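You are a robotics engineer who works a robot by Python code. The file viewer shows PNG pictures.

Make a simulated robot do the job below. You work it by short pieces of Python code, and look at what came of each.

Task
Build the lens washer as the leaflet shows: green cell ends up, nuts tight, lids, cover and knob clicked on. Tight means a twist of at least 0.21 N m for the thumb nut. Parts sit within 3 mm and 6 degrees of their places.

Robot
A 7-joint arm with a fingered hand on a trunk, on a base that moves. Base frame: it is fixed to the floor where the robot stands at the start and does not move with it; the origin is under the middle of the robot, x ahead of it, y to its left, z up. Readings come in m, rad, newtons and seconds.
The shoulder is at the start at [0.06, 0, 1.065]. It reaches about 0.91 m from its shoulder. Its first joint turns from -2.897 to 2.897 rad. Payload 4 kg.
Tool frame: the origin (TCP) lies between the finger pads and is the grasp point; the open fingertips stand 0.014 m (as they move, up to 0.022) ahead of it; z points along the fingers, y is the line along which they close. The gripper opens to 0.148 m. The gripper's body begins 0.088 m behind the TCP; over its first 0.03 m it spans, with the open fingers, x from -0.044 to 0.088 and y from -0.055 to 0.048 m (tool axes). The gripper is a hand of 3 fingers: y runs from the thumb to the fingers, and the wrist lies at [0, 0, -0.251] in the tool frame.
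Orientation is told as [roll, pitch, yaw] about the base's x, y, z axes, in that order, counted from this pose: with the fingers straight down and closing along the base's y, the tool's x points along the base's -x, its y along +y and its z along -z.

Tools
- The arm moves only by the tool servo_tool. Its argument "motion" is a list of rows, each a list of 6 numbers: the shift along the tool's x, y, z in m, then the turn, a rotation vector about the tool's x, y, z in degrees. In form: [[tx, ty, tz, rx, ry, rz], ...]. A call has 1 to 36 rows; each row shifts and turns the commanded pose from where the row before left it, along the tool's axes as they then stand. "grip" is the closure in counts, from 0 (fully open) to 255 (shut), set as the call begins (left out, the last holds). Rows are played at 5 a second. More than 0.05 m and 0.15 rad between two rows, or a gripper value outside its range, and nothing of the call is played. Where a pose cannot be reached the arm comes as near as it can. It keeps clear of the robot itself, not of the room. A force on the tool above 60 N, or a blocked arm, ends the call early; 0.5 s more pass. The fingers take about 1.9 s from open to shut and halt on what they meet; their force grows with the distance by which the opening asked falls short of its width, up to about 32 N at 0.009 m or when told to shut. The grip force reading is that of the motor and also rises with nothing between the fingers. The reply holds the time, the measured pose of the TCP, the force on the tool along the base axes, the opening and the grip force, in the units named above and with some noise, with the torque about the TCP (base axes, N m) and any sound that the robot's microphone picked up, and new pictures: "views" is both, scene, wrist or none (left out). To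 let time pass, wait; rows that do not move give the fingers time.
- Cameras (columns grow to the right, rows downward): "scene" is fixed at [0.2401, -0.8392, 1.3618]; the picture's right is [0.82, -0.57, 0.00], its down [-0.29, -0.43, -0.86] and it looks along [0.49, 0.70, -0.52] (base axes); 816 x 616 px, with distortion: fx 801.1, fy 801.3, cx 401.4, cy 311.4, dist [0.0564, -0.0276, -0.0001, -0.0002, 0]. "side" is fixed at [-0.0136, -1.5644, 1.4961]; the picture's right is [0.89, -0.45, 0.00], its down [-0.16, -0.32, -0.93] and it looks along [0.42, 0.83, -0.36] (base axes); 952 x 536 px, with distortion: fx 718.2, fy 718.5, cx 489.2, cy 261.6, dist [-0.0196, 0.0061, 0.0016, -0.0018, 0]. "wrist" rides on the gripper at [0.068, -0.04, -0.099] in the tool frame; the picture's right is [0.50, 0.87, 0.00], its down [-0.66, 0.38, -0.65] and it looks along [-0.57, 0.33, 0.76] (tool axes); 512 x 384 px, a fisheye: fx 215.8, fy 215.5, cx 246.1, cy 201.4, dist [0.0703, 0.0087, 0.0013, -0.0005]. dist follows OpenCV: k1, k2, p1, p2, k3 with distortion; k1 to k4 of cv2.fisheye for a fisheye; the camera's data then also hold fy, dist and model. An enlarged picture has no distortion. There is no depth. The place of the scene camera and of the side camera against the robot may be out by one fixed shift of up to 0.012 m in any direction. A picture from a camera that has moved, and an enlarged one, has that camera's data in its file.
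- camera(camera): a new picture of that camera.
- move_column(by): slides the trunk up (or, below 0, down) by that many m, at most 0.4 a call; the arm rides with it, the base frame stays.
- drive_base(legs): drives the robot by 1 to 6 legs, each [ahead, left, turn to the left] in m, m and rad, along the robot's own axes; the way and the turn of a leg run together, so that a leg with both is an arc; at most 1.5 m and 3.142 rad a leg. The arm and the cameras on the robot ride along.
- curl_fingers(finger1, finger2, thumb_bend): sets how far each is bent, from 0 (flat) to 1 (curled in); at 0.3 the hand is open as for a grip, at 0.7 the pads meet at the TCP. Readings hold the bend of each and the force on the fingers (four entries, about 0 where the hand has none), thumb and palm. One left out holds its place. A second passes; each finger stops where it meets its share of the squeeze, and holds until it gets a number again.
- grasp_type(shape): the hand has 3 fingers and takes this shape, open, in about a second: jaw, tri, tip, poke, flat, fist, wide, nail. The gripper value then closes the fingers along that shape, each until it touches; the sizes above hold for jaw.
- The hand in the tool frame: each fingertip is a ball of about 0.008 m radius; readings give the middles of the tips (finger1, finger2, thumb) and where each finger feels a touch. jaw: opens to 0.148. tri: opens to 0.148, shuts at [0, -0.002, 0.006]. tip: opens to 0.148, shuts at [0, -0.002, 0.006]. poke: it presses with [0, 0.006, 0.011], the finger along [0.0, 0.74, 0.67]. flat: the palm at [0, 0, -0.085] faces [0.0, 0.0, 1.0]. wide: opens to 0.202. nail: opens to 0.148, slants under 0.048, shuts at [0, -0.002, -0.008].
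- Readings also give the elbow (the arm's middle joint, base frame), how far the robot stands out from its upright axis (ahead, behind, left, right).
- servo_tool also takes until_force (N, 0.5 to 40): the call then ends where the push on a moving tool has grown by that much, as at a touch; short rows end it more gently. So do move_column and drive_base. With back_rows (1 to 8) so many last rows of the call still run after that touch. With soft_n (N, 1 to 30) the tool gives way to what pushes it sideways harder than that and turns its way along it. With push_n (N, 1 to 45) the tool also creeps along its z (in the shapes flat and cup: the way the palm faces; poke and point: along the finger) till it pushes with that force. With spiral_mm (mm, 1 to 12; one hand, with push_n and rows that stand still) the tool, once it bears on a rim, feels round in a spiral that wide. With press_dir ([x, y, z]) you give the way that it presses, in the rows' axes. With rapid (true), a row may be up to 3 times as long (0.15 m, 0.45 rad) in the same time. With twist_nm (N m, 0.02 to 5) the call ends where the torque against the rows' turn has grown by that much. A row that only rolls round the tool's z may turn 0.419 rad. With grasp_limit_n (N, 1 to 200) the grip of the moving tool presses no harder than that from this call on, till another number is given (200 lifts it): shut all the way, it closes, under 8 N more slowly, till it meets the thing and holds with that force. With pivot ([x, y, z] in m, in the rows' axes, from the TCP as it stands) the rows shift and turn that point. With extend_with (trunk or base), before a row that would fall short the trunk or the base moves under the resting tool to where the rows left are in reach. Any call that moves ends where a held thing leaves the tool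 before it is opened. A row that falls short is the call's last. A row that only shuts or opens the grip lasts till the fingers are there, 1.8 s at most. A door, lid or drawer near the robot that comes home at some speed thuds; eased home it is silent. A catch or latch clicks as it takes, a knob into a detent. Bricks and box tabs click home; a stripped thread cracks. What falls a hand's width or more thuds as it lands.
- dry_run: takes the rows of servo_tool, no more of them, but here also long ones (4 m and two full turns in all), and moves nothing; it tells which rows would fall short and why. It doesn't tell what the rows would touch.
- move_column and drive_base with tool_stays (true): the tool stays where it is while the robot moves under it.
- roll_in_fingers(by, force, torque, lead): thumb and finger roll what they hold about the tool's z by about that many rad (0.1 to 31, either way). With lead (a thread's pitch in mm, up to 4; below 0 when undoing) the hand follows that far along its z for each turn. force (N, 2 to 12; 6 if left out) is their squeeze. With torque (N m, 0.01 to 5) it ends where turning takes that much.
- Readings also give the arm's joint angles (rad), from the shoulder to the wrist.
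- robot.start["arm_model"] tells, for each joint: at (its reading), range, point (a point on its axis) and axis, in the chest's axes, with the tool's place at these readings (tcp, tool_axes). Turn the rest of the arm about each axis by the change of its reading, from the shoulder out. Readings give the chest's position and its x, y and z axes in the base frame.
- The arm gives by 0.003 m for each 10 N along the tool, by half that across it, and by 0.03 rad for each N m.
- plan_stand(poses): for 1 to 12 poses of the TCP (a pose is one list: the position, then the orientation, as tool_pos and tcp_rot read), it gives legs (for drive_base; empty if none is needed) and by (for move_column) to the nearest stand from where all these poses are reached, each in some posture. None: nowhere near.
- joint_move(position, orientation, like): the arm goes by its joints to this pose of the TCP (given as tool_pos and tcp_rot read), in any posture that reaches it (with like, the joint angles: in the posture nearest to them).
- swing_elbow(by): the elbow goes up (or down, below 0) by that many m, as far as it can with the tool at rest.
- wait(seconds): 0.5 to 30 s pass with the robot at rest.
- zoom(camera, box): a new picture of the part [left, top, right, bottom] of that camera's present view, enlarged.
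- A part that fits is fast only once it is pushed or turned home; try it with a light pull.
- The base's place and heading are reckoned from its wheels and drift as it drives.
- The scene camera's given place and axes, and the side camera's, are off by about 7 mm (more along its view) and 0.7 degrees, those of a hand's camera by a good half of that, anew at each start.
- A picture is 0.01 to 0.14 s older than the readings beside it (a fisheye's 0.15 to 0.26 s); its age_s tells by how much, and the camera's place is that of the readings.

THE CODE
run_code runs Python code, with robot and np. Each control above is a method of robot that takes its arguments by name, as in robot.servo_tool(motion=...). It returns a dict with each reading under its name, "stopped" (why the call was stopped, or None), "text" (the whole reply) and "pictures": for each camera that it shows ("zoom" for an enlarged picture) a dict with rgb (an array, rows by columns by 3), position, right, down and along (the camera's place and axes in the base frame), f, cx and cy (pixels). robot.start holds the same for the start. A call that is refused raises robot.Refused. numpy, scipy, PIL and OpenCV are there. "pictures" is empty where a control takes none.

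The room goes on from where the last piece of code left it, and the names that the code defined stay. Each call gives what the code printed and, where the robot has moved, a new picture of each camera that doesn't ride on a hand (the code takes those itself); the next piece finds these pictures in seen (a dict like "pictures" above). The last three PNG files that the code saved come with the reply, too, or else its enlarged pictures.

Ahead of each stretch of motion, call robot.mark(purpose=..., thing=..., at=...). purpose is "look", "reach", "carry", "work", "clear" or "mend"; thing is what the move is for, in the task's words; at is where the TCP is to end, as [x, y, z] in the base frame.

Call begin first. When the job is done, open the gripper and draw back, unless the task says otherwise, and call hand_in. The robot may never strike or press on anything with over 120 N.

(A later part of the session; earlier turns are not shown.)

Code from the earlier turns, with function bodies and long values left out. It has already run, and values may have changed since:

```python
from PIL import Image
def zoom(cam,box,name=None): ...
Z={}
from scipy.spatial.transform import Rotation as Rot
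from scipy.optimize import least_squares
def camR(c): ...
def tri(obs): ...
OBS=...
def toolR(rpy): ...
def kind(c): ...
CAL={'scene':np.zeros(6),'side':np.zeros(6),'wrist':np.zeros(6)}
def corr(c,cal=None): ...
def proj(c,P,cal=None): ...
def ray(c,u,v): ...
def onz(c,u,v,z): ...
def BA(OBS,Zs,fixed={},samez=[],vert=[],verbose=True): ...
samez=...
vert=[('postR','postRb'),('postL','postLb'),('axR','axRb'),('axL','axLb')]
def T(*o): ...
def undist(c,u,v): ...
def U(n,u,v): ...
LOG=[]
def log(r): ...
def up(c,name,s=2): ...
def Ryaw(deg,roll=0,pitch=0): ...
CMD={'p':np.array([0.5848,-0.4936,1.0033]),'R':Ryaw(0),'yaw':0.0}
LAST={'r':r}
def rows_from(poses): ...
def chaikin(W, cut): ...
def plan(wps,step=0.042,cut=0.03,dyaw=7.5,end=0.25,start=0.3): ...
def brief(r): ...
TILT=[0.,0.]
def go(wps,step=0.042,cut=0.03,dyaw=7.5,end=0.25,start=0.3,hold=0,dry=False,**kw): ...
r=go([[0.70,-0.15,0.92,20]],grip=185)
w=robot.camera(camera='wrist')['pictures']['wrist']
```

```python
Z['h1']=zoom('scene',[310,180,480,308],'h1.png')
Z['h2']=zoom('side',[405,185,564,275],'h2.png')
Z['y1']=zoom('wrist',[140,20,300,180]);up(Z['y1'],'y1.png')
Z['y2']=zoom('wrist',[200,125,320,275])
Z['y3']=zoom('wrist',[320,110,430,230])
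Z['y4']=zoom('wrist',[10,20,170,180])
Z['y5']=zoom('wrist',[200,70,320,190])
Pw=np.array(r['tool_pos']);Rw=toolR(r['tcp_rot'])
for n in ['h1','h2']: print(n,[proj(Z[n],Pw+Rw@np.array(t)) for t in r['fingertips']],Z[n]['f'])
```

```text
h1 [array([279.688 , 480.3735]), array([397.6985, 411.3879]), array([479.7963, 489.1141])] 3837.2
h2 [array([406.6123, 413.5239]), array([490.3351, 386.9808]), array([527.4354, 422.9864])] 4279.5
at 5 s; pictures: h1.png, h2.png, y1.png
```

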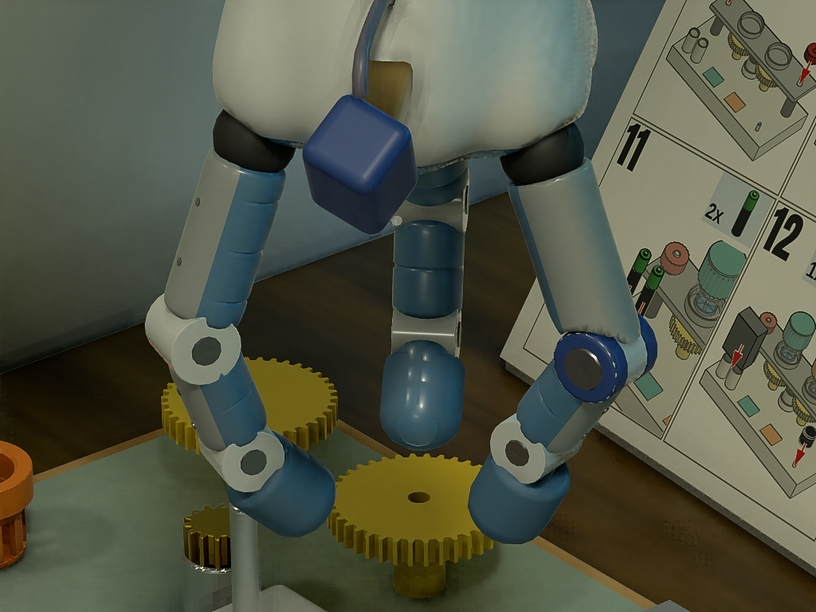

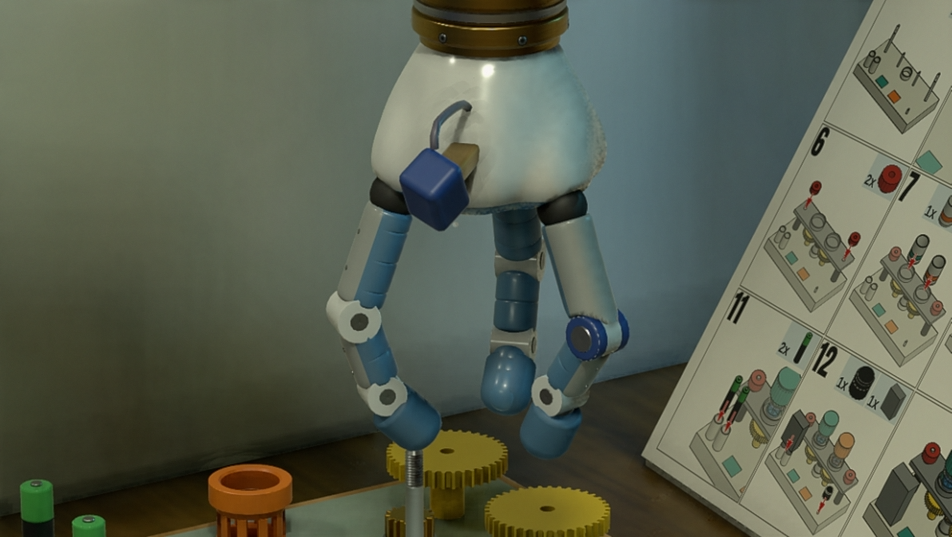

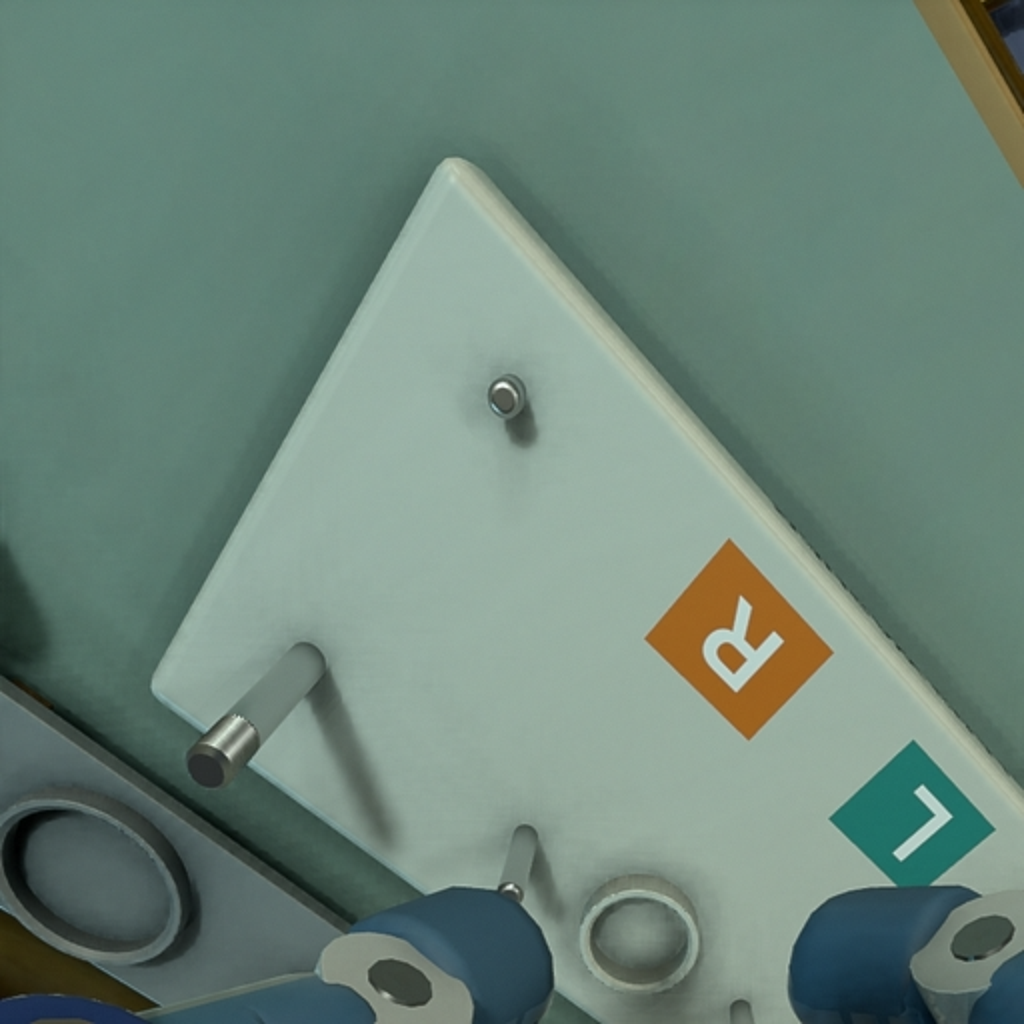

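```python
up(Z['y2'],'y2.png');up(Z['y3'],'y3.png');up(Z['y4'],'y4.png')
```

```text
at 5 s; pictures: y2.png, y3.png, y4.png
```

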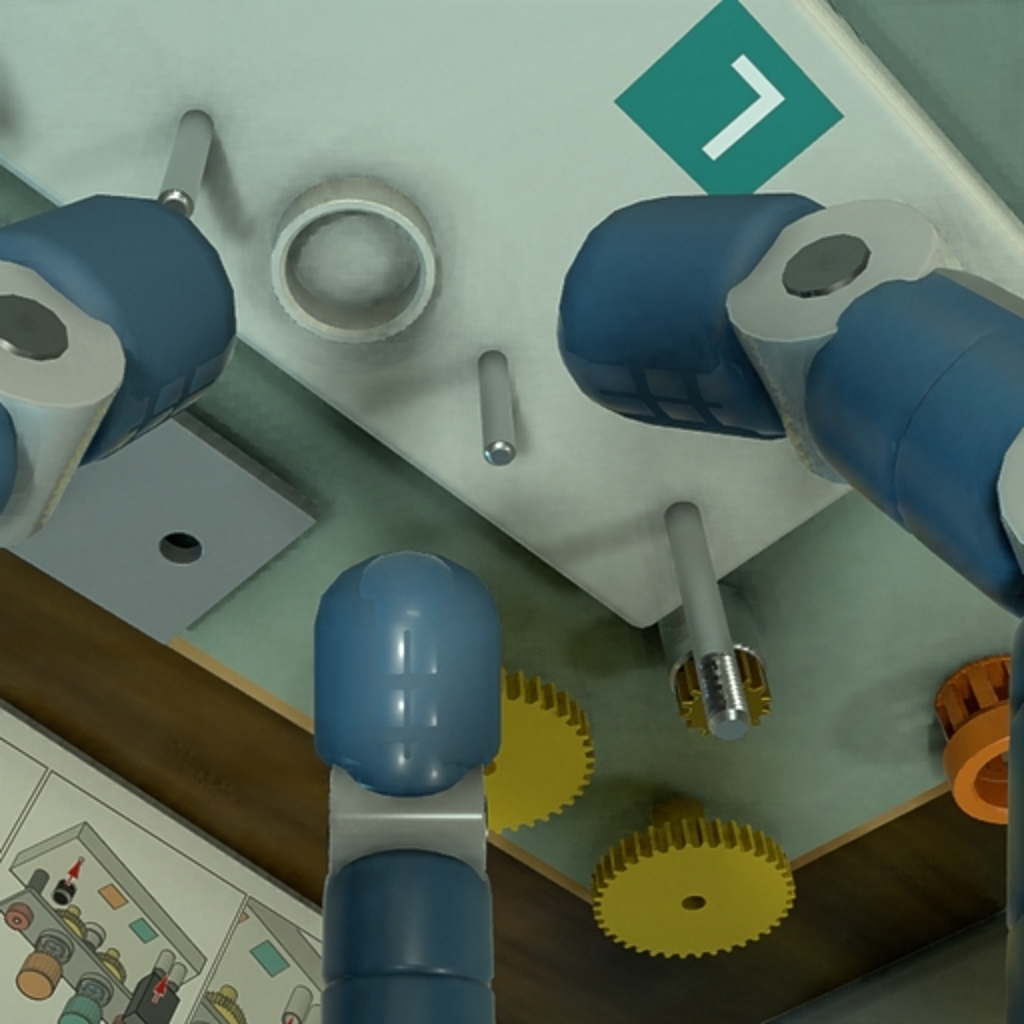

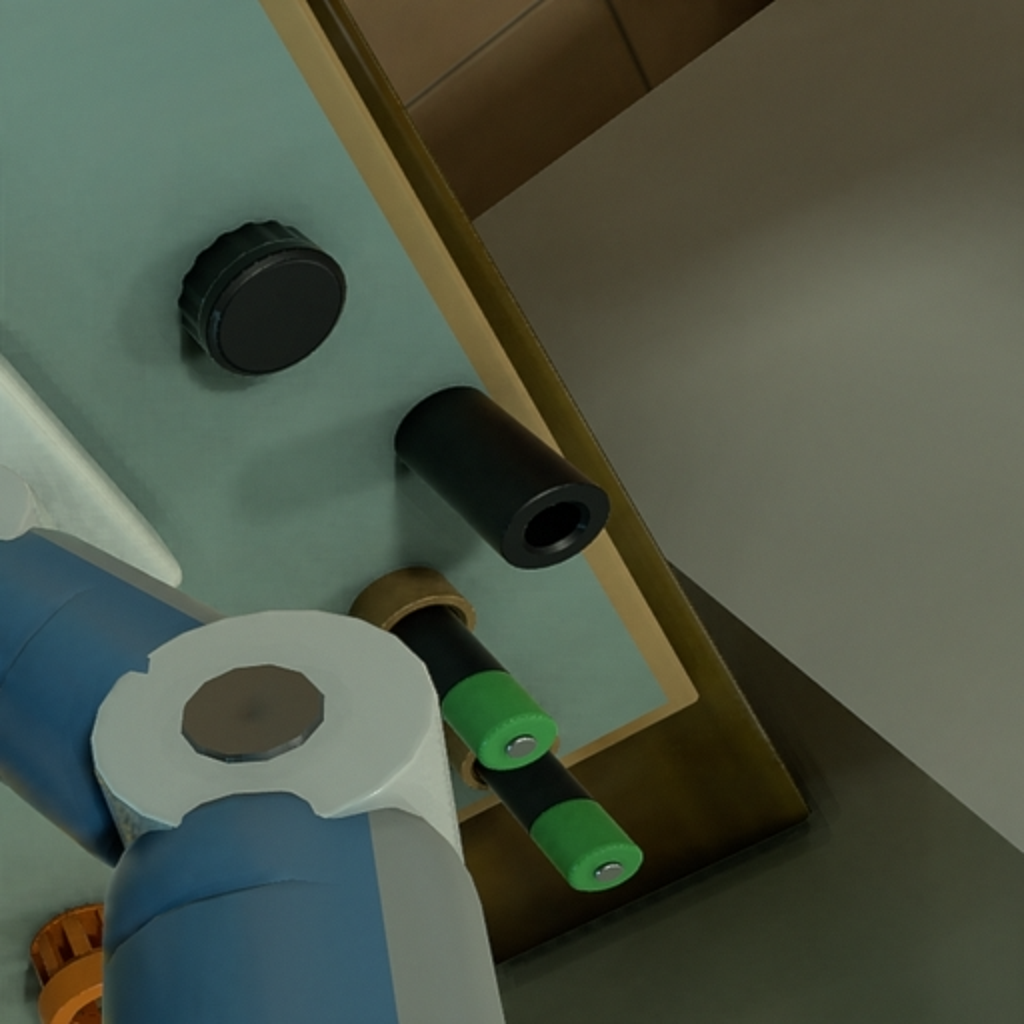

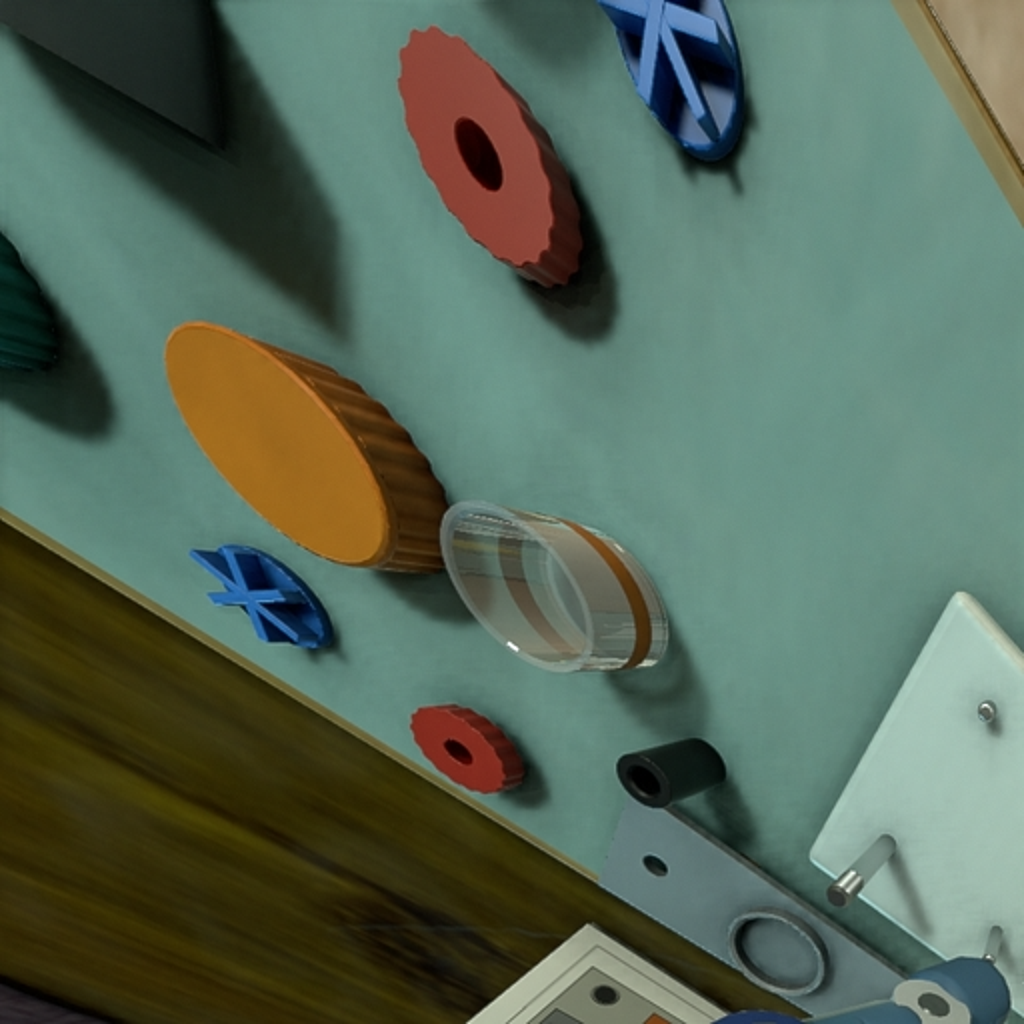

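```python
def add(n,d,s=2):
    for k,(u,v) in d.items():
        OBS.setdefault(k,[]); OBS[k]=[o for o in OBS[k] if o[0]!=n]+[(n,(u+.5)/s-.5,(v+.5)/s-.5)]
add('x1',{'imp1':(888,511),'nut1':(623,696)})
add('x2',{'imp2':(503,698),'nut2':(768,802)})
add('x3',{'nut1':(131,65),'sp2':(210,504),'holeR':(129,545),'holeL':(654,700),'postR':(570,641),'pin':(698,315),'axR':(721,594),'Rfr':(864,313),'Rfl':(958,348),'Rbl':(887,409),'Rbr':(794,377),'ring':(800,558)})
add('y1',{'pin':(504,398),'postR':(206,770),'Rfr':(729,538),'Rfl':(833,652),'Rbl':(749,740),'Rbr':(644,638),'ring':(639,941),'Lfr':(913,740),'Lfl':(996,829),'Lbr':(829,818)})
add('y2',{'axL':(499,456),'postL':(730,727),'gear1':(693,903),'holeL':(181,548),'ring':(354,269),'Lfl':(844,116),'Lbr':(614,101)})
add('y3',{'sp1':(555,526),'cellB':(521,747),'cellA':(609,872),'knob':(280,313)})
add('y4',{'nut1':(478,154),'nut2':(458,752),'sp2':(642,780),'holeR':(655,865),'imp2':(246,598)})
add('p3',{'Lfl':(676,336),'Lfr':(768,400),'Lbl':(772,292)},1)
add('s1',{'Lfl':(439,335),'Lfr':(481,360),'Lbl':(489,320),'Lbr':(534,345)},1)
samez[-1]+=['Lfl','Lfr','Lbl','Lbr']
OBS['ring']=[o for o in OBS['ring'] if o[0]!='w2']
def pkey(c): return tuple(np.round(np.r_[c['position'],c['right']],4))
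PERT={}
PRE=pkey(Z['w1'])
def corr(c,cal=None,pert=None):
    cal=cal or CAL;pert=PERT if pert is None else pert
    k=kind(c);x=cal[k]
    if '_R' not in c:
        U_,_,Vt=np.linalg.svd(camR(c));c['_R']=U_@Vt;c['_k']=pkey(c)
    R=c['_R'];o=np.array(c['position'])+R@x[:3];R=R@Rot.from_rotvec(x[3:]).as_matrix()
    if k=='wrist' and c['_k'] in pert:
        e=pert[c['_k']];o=o+e[:3];R=Rot.from_rotvec(e[3:]).as_matrix()@R
    return o,R
def BA(OBS,Zs,samez=[],vert=[],extra=None,verbose=True,sp=0.0007,sr=0.0013):
    names=[k for k in OBS if len(OBS[k])>1];init=[tri([(Zs[n],u,v) for n,u,v in OBS[k]])[0] for k in names]
    ims=sorted({n for k in names for n,_,_ in OBS[k]})
    keys=sorted({pkey(Zs[n]) for n in ims if kind(Zs[n])=='wrist'});nk=len(keys);b=18+6*nk
    x0=np.r_[CAL['scene'],CAL['side'],CAL['wrist'],np.zeros(6*nk),np.ravel(init)]
    sg=np.ravel([[0.005,0.005,sp,sr,sr,0.006] if k==PRE else [sp]*3+[sr]*3 for k in keys])
    idx={k:i for i,k in enumerate(names)}
    per={n:[(idx[k],u,v) for k in names for m,u,v in OBS[k] if m==n] for n in ims}
    per={n:(np.array([a[0] for a in l]),np.array([a[1:] for a in l])) for n,l in per.items()}
    def un(x): return {'scene':x[:6],'side':x[6:12],'wrist':x[12:18]},dict(zip(keys,x[18:b].reshape(-1,6))),x[b:].reshape(-1,3)
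    def f(x,rep=False):
        cal,pert,PP=un(x);P=dict(zip(names,PP));r=[]
        for n,(ii,uv) in per.items():
            c=Zs[n];o,R=corr(c,cal,pert);q=(PP[ii]-o)@R
            e=np.c_[c['cx']+c['f']*q[:,0]/q[:,2],c['cy']+c['f']*q[:,1]/q[:,2]]-uv
            s=0.6 if kind(c)=='wrist' else 1.0
            if rep:
                for i,ee in zip(ii,e):
                    if np.abs(ee).max()>2.2*s: print('  res',names[i],n,ee)
            r+=list(e.ravel()/s)
        for g in samez:
            g=[a for a in g if a in P]
            for a in g[1:]: r.append((P[a][2]-P[g[0]][2])/0.0002)
        for a,b_ in vert: r+=list((P[a][:2]-P[b_][:2])/0.0002)
        if extra: r+=list(extra(P))
        r+=list(x[:12]/0.009)+list(x[12:15]/0.003)+list(x[15:18]/0.005)+list(x[18:b]/sg)
        return np.array(r)
    s=least_squares(f,x0,loss='soft_l1',f_scale=2,x_scale=1e-3)
    x=s.x;f(x,True);sd=np.sqrt(np.diag(np.linalg.inv(s.jac.T@s.jac)))
    cal,pert,PP=un(x);P=dict(zip(names,PP))
    print({k:np.round(v*1000,1) for k,v in cal.items()},'sd',np.round(sd[:18]*1000,1))
    for k in keys: print(' pose',np.array(k[:3]),np.round(pert[k]*1000,1))
    if verbose:
        for i,k in enumerate(names): print(k,P[k],np.round(sd[b+3*i:b+3+3*i]*1000,1))
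    CAL.update(cal);PERT.update(pert)
    return P
PT=BA(OBS,Z,samez,vert)
print(np.linalg.norm(PT['postL']-PT['postR']),np.linalg.norm(PT['holeL']-PT['holeR']),np.linalg.norm(PT['axL']-PT['axR']))
```

```text
res postR p4 [1.4167 2.6327]
  res postRb p4 [ 0.2607 -3.0041]
  res Lbl s1 [ 3.2527 -0.1358]
  res knob w1 [-0.3949  1.4   ]
  res axR w2 [-0.3149  1.4362]
  res Rfl w2 [1.8785 0.6302]
  res postRb w2 [ 0.5954 -1.702 ]
  res axRb w2 [ 0.3019 -2.213 ]
  res sp2 w3 [-1.7172 -0.6172]
  res imp1 w3 [-0.0045  1.5256]
  res postRb w3 [ 0.3485 -2.0343]
{'scene': array([-1.8, -2.7,  0.5,  3. , -5.4, -5.7]), 'side': array([-2.5, -3.6, -4.9,  2.1,  5.7, -1.7]), 'wrist': array([ 1.6, -1. ,  0.2, -5.2,  1. ,  1.3])} sd [2.9 2.9 3.  1.5 2.5 1.7 4.5 3.6 5.1 1.6 2.7 1.6 2.6 2.6 2.7 1.6 2.1 2.4]
 pose [ 0.2523 -0.3187  1.1026] [-4.4  1.5  0.9  0.9 -0.4 -0.4]
 pose [ 0.5158 -0.5333  1.1032] [ 0.2  0.3 -0.2 -0.5 -1.6  1.7]
 pose [ 0.6478 -0.2094  1.0201] [-0.1 -0.3 -0.6 -0.7  1.7 -1.7]
cellA [0.6001 0.0986 0.8154] [2.9 2.8 3.1]
cellB [0.6051 0.0482 0.8154] [2.8 2.8 3. ]
sp1 [0.5842 0.0081 0.806 ] [2.8 2.7 3. ]
baskO [0.7085 0.1103 0.7946] [3.2 3.2 3.2]
gear1 [0.8026 0.0983 0.7968] [3.4 3.3 3.2]
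gear2 [0.8106 0.0129 0.7968] [3.3 3.2 3.2]
postL [ 0.7291 -0.0187  0.8495] [3.1 2.9 3. ]
postR [ 0.7519 -0.2103  0.8495] [3.  2.7 3. ]
axL [ 0.7363 -0.0776  0.8183] [3.  2.8 3. ]
axR [ 0.7449 -0.1516  0.8183] [3.  2.8 3. ]
pin [ 0.6837 -0.2144  0.7973] [2.9 2.6 3. ]
ring [ 0.7399 -0.1152  0.7966] [3.  2.8 3.1]
well1 [ 0.661  -0.0227  0.8137] [2.9 2.8 3.1]
well2 [ 0.6635 -0.0473  0.8137] [2.9 2.8 3.1]
knob [ 0.6038 -0.0469  0.7813] [2.8 2.6 3.1]
holeL [ 0.8247 -0.0805  0.7835] [3.3 3.  3.1]
holeR [ 0.843  -0.2729  0.7834] [3.2 2.9 3.1]
sp2 [ 0.795  -0.2823  0.8059] [3.1 2.8 3. ]
nut1 [ 0.6999 -0.3699  0.7801] [2.9 2.7 3. ]
nut2 [ 0.8588 -0.343   0.7801] [3.3 2.9 3. ]
imp1 [ 0.6494 -0.3516  0.7758] [2.8 2.6 3. ]
imp2 [ 0.8612 -0.4044  0.7758] [3.3 3.  3.1]
motor [0.751  0.0324 0.7974] [3.2 3.1 3.1]
Rfr [ 0.6673 -0.1694  0.7879] [2.8 2.6 3. ]
Rfl [ 0.6635 -0.138   0.7879] [2.8 2.6 3.1]
Rbl [ 0.6891 -0.1344  0.7878] [2.9 2.7 3.1]
Rbr [ 0.693  -0.1662  0.7879] [2.9 2.7 3.1]
postRb [ 0.752  -0.2105  0.7881] [3.  2.7 3.1]
postLb [ 0.7291 -0.0187  0.7879] [3.1 2.9 3.1]
axRb [ 0.7449 -0.1516  0.7879] [3.  2.8 3.1]
axLb [ 0.7361 -0.0776  0.7879] [3.  2.8 3.1]
Lfr [ 0.6604 -0.1105  0.7878] [2.8 2.7 3.1]
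Lfl [ 0.6564 -0.0787  0.7878] [2.8 2.7 3.1]
Lbr [ 0.686  -0.1073  0.7879] [2.9 2.7 3.1]
Lbl [ 0.6821 -0.0758  0.7879] [2.9 2.7 3.1]
0.19299883199769569 0.19327955835722718 0.07448205952523088
at 5 s; pictures: none, as the robot has not moved
```

```python
Z['k1']=zoom('wrist',[95,145,215,225]);up(Z['k1'],'k1.png')
Z['k2']=zoom('wrist',[265,135,385,225]);up(Z['k2'],'k2.png')
Z['k3']=zoom('wrist',[200,195,300,320]);up(Z['k3'],'k3.png')
```

```text
at 5 s; pictures: k1.png, k2.png, k3.png
```

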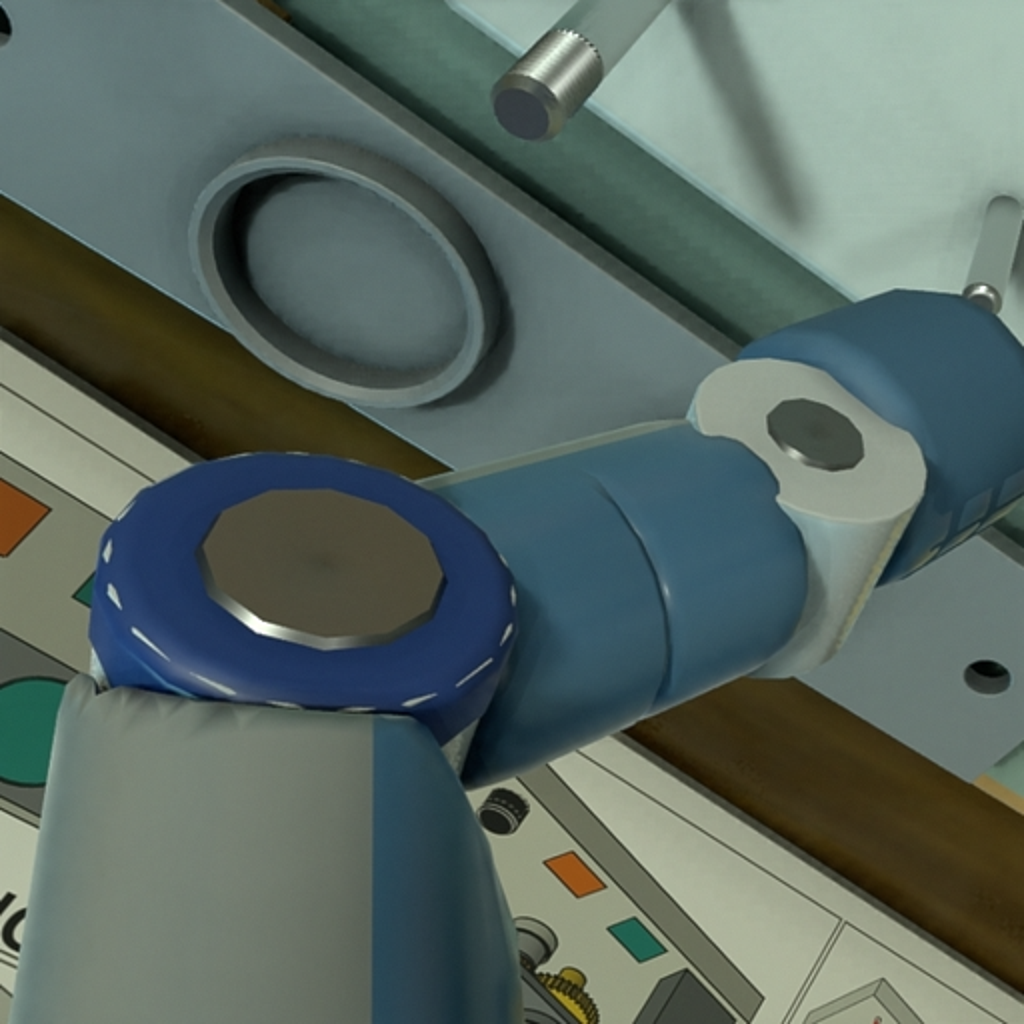

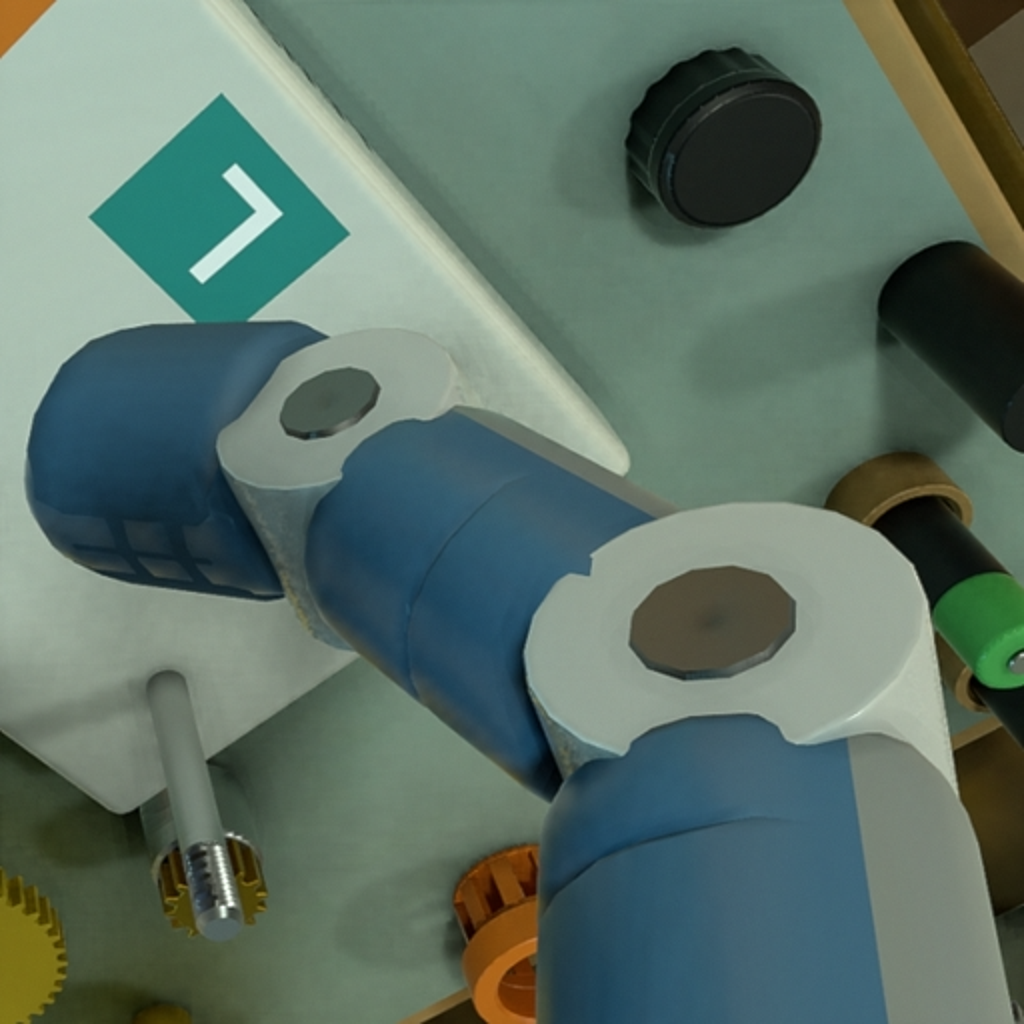

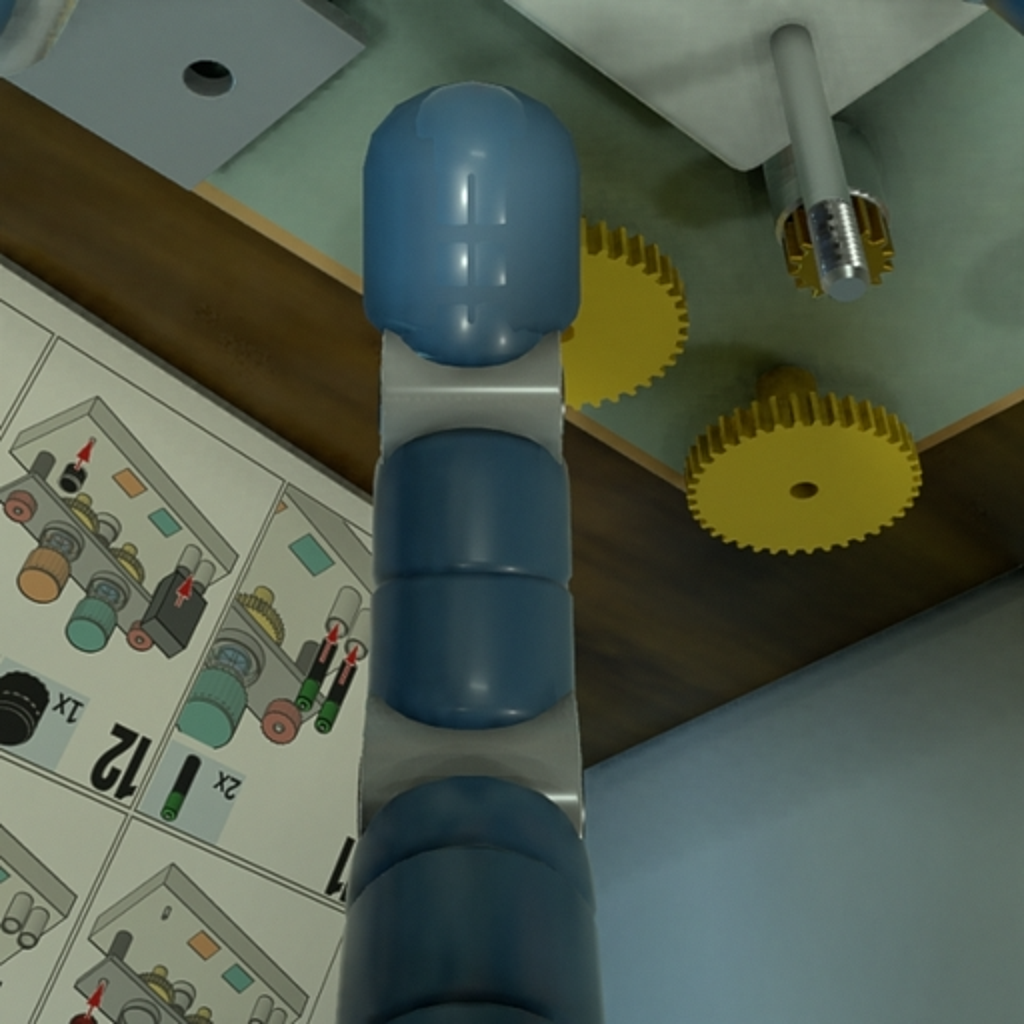

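```python
# nominal mount
az=np.radians(-30);el=np.arccos(0.7565)
al=np.array([-np.sin(el)*np.cos(az),-np.sin(el)*np.sin(az),np.cos(el)]);ri=np.array([0.5,np.sqrt(3)/2,0]);dn=np.cross(al,ri)
MR=np.array([ri,dn,al]).T;MP=np.array([0.0684,-0.0395,-0.099]);print(MR.T)
def tool_of(c,pert=None):
    pert=PERT if pert is None else pert
    corr(c);o=np.array(c['position']);R=c['_R']
    if c['_k'] in pert:
        e=pert[c['_k']];o=o+e[:3];R=Rot.from_rotvec(e[3:]).as_matrix()@R
    Rt=R@MR.T;return o-Rt@MP,Rt
def disc(f,r,z,h):
    a=np.radians({'1':30,'2':150,'t':270}[f]);return np.array([r*np.cos(a)-h*np.sin(a),r*np.sin(a)+h*np.cos(a),z])
h2=lambda u:(u+.5)/2-.5
# (image, pose image, state, finger, joint, side, u, v)
HO=[('k1','W1',1,'t','d',1,h2(816),h2(433)),('k1','W1',1,'t','p',1,h2(323),h2(562)),('k2','W1',1,'1','d',-1,h2(330),h2(401)),('k2','W1',1,'1','p',-1,h2(712),h2(620)),
('h1','W1',1,'1','d',-1,253,461),('h1','W1',1,'1','p',-1,206,351),('h1','W1',1,'t','d',1,517,455),('h1','W1',1,'t','p',1,584,369),('h1','W1',1,'2','d',1,459,335),('h1','W1',1,'2','p',1,466,211),
('h2','W1',1,'1','d',-1,386,397),('h2','W1',1,'1','p',-1,359,321),('h2','W1',1,'t','d',1,546,395),('h2','W1',1,'t','p',1,582,338),('h2','W1',1,'2','d',1,533,347),('h2','W1',1,'2','p',1,542,263),
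('k3','W1',1,'2','d',0,h2(472),h2(385)),('k3','W1',1,'2','p',0,h2(472),h2(790))]
def BA(OBS,Zs,samez=[],vert=[],extra=None,verbose=True,sp=0.0007,sr=0.0013,HO=HO,prior={}):
    names=[k for k in OBS if len(OBS[k])>1];init=[tri([(Zs[n],u,v) for n,u,v in OBS[k]])[0] for k in names]
    ims=sorted({n for k in names for n,_,_ in OBS[k]})
    keys=sorted({pkey(Zs[n]) for n in ims if kind(Zs[n])=='wrist'});nk=len(keys);b=18+6*nk+7
    x0=np.r_[CAL['scene'],CAL['side'],CAL['wrist'],np.zeros(6*nk),[0.04,-0.01,0.01,0.055,-0.04,0.011,0.012],np.ravel(init)]
    sg=np.ravel([[0.005,0.005,sp,sr,sr,0.006] if k==PRE else [sp]*3+[sr]*3 for k in keys])
    idx={k:i for i,k in enumerate(names)}
    per={n:[(idx[k],u,v) for k in names for m,u,v in OBS[k] if m==n] for n in ims}
    per={n:(np.array([a[0] for a in l]),np.array([a[1:] for a in l])) for n,l in per.items()}
    def un(x): return {'scene':x[:6],'side':x[6:12],'wrist':x[12:18]},dict(zip(keys,x[18:b-7].reshape(-1,6))),x[b:].reshape(-1,3)
    def f(x,rep=False):
        cal,pert,PP=un(x);P=dict(zip(names,PP));r=[]
        for n,(ii,uv) in per.items():
            c=Zs[n];o,R=corr(c,cal,pert);q=(PP[ii]-o)@R
            e=np.c_[c['cx']+c['f']*q[:,0]/q[:,2],c['cy']+c['f']*q[:,1]/q[:,2]]-uv
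            s=0.6 if kind(c)=='wrist' else 1.0
            if rep:
                for i,ee in zip(ii,e):
                    if np.abs(ee).max()>2.5*s: print('  res',names[i],n,ee)
            r+=list(e.ravel()/s)
        H=x[b-7:b];pt,Rt=tool_of(Zs['W1'],pert)
        for n,pn,st,fi,j,sd_,u,v in HO:
            rr,zz,hh=H[:3] if j=='d' else H[3:6]
            if j=='p' and fi=='t': hh=H[6]
            c=Zs[n];o,R=corr(c,cal,pert);q=(pt+Rt@disc(fi,rr,zz,hh*sd_)-o)@R
            e=np.array([c['cx']+c['f']*q[0]/q[2]-u,c['cy']+c['f']*q[1]/q[2]-v])
            if sd_==0: e[1]=0
            if rep and verbose: print('  hand',n,fi,j,e.round(1))
            r+=list(e/1.5)
        for g in samez:
            g=[a for a in g if a in P]
            for a in g[1:]: r.append((P[a][2]-P[g[0]][2])/0.0002)
        for a,b_ in vert: r+=list((P[a][:2]-P[b_][:2])/0.0002)
        for k,(c,pp,RR,s1,s2) in prior.items():
            if pkey(c) in pert:
                pt,Rt=tool_of(c,pert);r+=list((pt-pp)/s1)+list(Rot.from_matrix(Rt@RR.T).as_rotvec()/s2)
        if extra: r+=list(extra(P))
        r+=list(x[:12]/0.009)+list(x[12:15]/0.003)+list(x[15:18]/0.005)+list(x[18:b-7]/sg)
        return np.array(r)
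    s=least_squares(f,x0,loss='soft_l1',f_scale=2,x_scale=1e-3)
    x=s.x;f(x,True);sd=np.sqrt(np.diag(np.linalg.inv(s.jac.T@s.jac)))
    cal,pert,PP=un(x);P=dict(zip(names,PP))
    print({k:np.round(v*1000,1) for k,v in cal.items()},'sd',np.round(sd[:18]*1000,1),'hand',x[b-7:b])
    for k in keys: print(' pose',np.array(k[:3]),np.round(pert[k]*1000,1))
    if verbose:
        for i,k in enumerate(names): print(k,P[k],np.round(sd[b+3*i:b+3+3*i]*1000,1))
    CAL.update(cal);PERT.update(pert)
    return P
OBS['postRb']=[o for o in OBS['postRb'] if o[0] in('p4','s1')];OBS['axRb']=[o for o in OBS['axRb'] if o[0] in('p4','s1')]
add('k1',{'postR':(521,113),'holeL':(987,677)});add('k2',{'Lfr':(221,93),'Lfl':(350,233),'Lbr':(89,217),'knob':(745,155),'postL':(222,926)});add('k3',{'gear1':(804,490),'holeL':(208,78),'postL':(847,288)})
PT=BA(OBS,Z,samez,vert)
pt,Rt=tool_of(Z['W1']);print(pt,Rot.from_matrix(Rt@np.diag([-1.,1,-1])).as_euler('xyz',degrees=True))
from PIL import ImageDraw
def overlay(c,curves,name,s=1,crop=None):
    im=Image.fromarray(c['rgb']);im=im.resize((im.width*s,im.height*s),Image.BICUBIC) if s!=1 else im.copy()
    d=ImageDraw.Draw(im)
    for cv,col in curves:
        uv=(proj(c,np.atleast_2d(cv))+.5)*s-.5
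        for u,v in uv: d.ellipse([u-1,v-1,u+1,v+1],fill=col) if len(uv)<3 else d.point((round(u),round(v)),fill=col)
    if crop: im=im.crop(crop)
    im.save(name)
def circ(p,r,n=120): a=np.linspace(0,2*np.pi,n,endpoint=False);return np.array(p)+r*np.c_[np.cos(a),np.sin(a),0*a]
def ball(c,p,r,n=100):
    o,R=corr(c);d=p-o;d/=np.linalg.norm(d);e1=np.cross(d,[0,0,1.]);e1/=np.linalg.norm(e1);e2=np.cross(d,e1);a=np.linspace(0,2*np.pi,n)
    return p+r*(np.outer(np.cos(a),e1)+np.outer(np.sin(a),e2))
tp=[pt+Rt@disc(f,0.0282,0.006,0) for f in '12t']
for n,s in [('h1',1),('h2',1),('y2',2)]: overlay(Z[n],[(ball(Z[n],t,0.008),(255,0,0)) for t in tp],'o_'+n+'.png',s)
```

```text
[[ 0.5     0.866   0.    ]
 [-0.6551  0.3782 -0.654 ]
 [-0.5664  0.327   0.7565]]
  res Lbl s1 [ 3.3071 -0.0569]
  res Rfl w2 [1.9777 0.3889]
  hand k1 t d [-20.9 -29. ]
  hand k1 t p [12.6  7. ]
  hand k2 1 d [-6.6  4.7]
  hand k2 1 p [16.1 -3.1]
  hand h1 1 d [12.3 -5.2]
  hand h1 1 p [-1.4  1.6]
  hand h1 t d [ 5.9 14.3]
  hand h1 t p [-6.3  1.8]
  hand h1 2 d [0.7 0.7]
  hand h1 2 p [-1.6 -8.4]
  hand h2 1 d [ 8.5 -5.2]
  hand h2 1 p [-0.9  0.7]
  hand h2 t d [2.3 9.9]
  hand h2 t p [-4.1  1.4]
  hand h2 2 d [-0.4 -3.4]
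  hand h2 2 p [-1.9 -1.4]
  hand k3 2 d [-1.3  0. ]
  hand k3 2 p [-1.7  0. ]
{'scene': array([-2. , -1.4, -0.5,  3.6, -4.7, -6.1]), 'side': array([-3.8, -2.2, -5. ,  2.7,  6.5, -2.5]), 'wrist': array([ 1.1, -2.3, -1.1, -6.5, -1.2,  0.7])} sd [1.8 2.7 2.4 1.5 2.  1.5 3.6 3.5 4.1 1.6 2.2 1.4 0.3 1.9 2.2 1.6 1.7 2. ] hand [ 0.0406 -0.0092  0.0089  0.055  -0.0393  0.0085  0.0082]
 pose [ 0.2523 -0.3187  1.1026] [-4.5  2.   0.5  0.8 -0.5 -1.1]
 pose [ 0.5158 -0.5333  1.1032] [ 0.2  0.2 -0.2  0.2 -0.9  1.8]
 pose [ 0.6478 -0.2094  1.0201] [-0.1 -0.3 -0.3 -1.3  4.1 -1.6]
cellA [0.5997 0.0964 0.8157] [1.  1.4 3.1]
cellB [0.6045 0.0461 0.8157] [1.  1.3 3.1]
sp1 [0.5837 0.0059 0.8065] [0.9 1.2 3.1]
baskO [0.7077 0.1076 0.7954] [1.3 1.9 3.2]
gear1 [0.8015 0.0954 0.7977] [1.3 1.8 3.2]
gear2 [0.8095 0.0101 0.7977] [1.3 1.7 3.2]
postL [ 0.7282 -0.021   0.8501] [0.9 1.2 3. ]
postR [ 0.751  -0.2124  0.8502] [0.8 0.8 3. ]
axL [ 0.7354 -0.0798  0.819 ] [0.9 1.1 3.1]
axR [ 0.7439 -0.1537  0.8189] [0.9 1.  3.1]
pin [ 0.6829 -0.2164  0.7979] [0.8 0.8 3. ]
ring [ 0.739  -0.1173  0.7972] [0.9 1.  3.1]
well1 [ 0.6603 -0.0249  0.8142] [1.  1.3 3.1]
well2 [ 0.6627 -0.0495  0.8142] [1.  1.4 3.1]
knob [ 0.6031 -0.0491  0.7818] [0.8 1.1 3.1]
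holeL [ 0.8236 -0.083   0.7843] [1.1 1.2 3.1]
holeR [ 0.8418 -0.2751  0.7843] [1.  0.9 3.1]
sp2 [ 0.794  -0.2842  0.8065] [0.9 0.9 3.1]
nut1 [ 0.6989 -0.3718  0.7808] [0.8 0.8 3. ]
nut2 [ 0.8577 -0.345   0.7809] [1.1 1.  3.1]
imp1 [ 0.6484 -0.3536  0.7766] [0.8 0.8 3.1]
imp2 [ 0.86   -0.4064  0.7766] [1.1 1.  3.1]
motor [0.7501 0.0299 0.7982] [1.2 1.6 3.2]
Rfr [ 0.6666 -0.1714  0.7884] [0.8 0.9 3.1]
Rfl [ 0.6628 -0.14    0.7884] [0.8 0.9 3.1]
Rbl [ 0.6883 -0.1364  0.7883] [0.8 0.9 3.1]
Rbr [ 0.6922 -0.1682  0.7884] [0.8 0.9 3.1]
postRb [ 0.751  -0.2125  0.7883] [0.8 0.9 3.1]
postLb [ 0.7282 -0.021   0.7885] [0.9 1.2 3.1]
axRb [ 0.7439 -0.1538  0.7883] [0.9 1.  3.1]
axLb [ 0.7353 -0.0797  0.7884] [0.9 1.1 3.1]
Lfr [ 0.6596 -0.1125  0.7883] [0.8 1.  3.1]
Lfl [ 0.6557 -0.0808  0.7883] [0.8 1.  3.1]
Lbr [ 0.6853 -0.1093  0.7884] [0.8 1.  3.1]
Lbl [ 0.6815 -0.0778  0.7884] [0.9 1.1 3.1]
[ 0.6985 -0.1494  0.9207] [-0.0313  0.0937 19.8844]
at 5 s; pictures: o_h1.png, o_h2.png, o_y2.png
```

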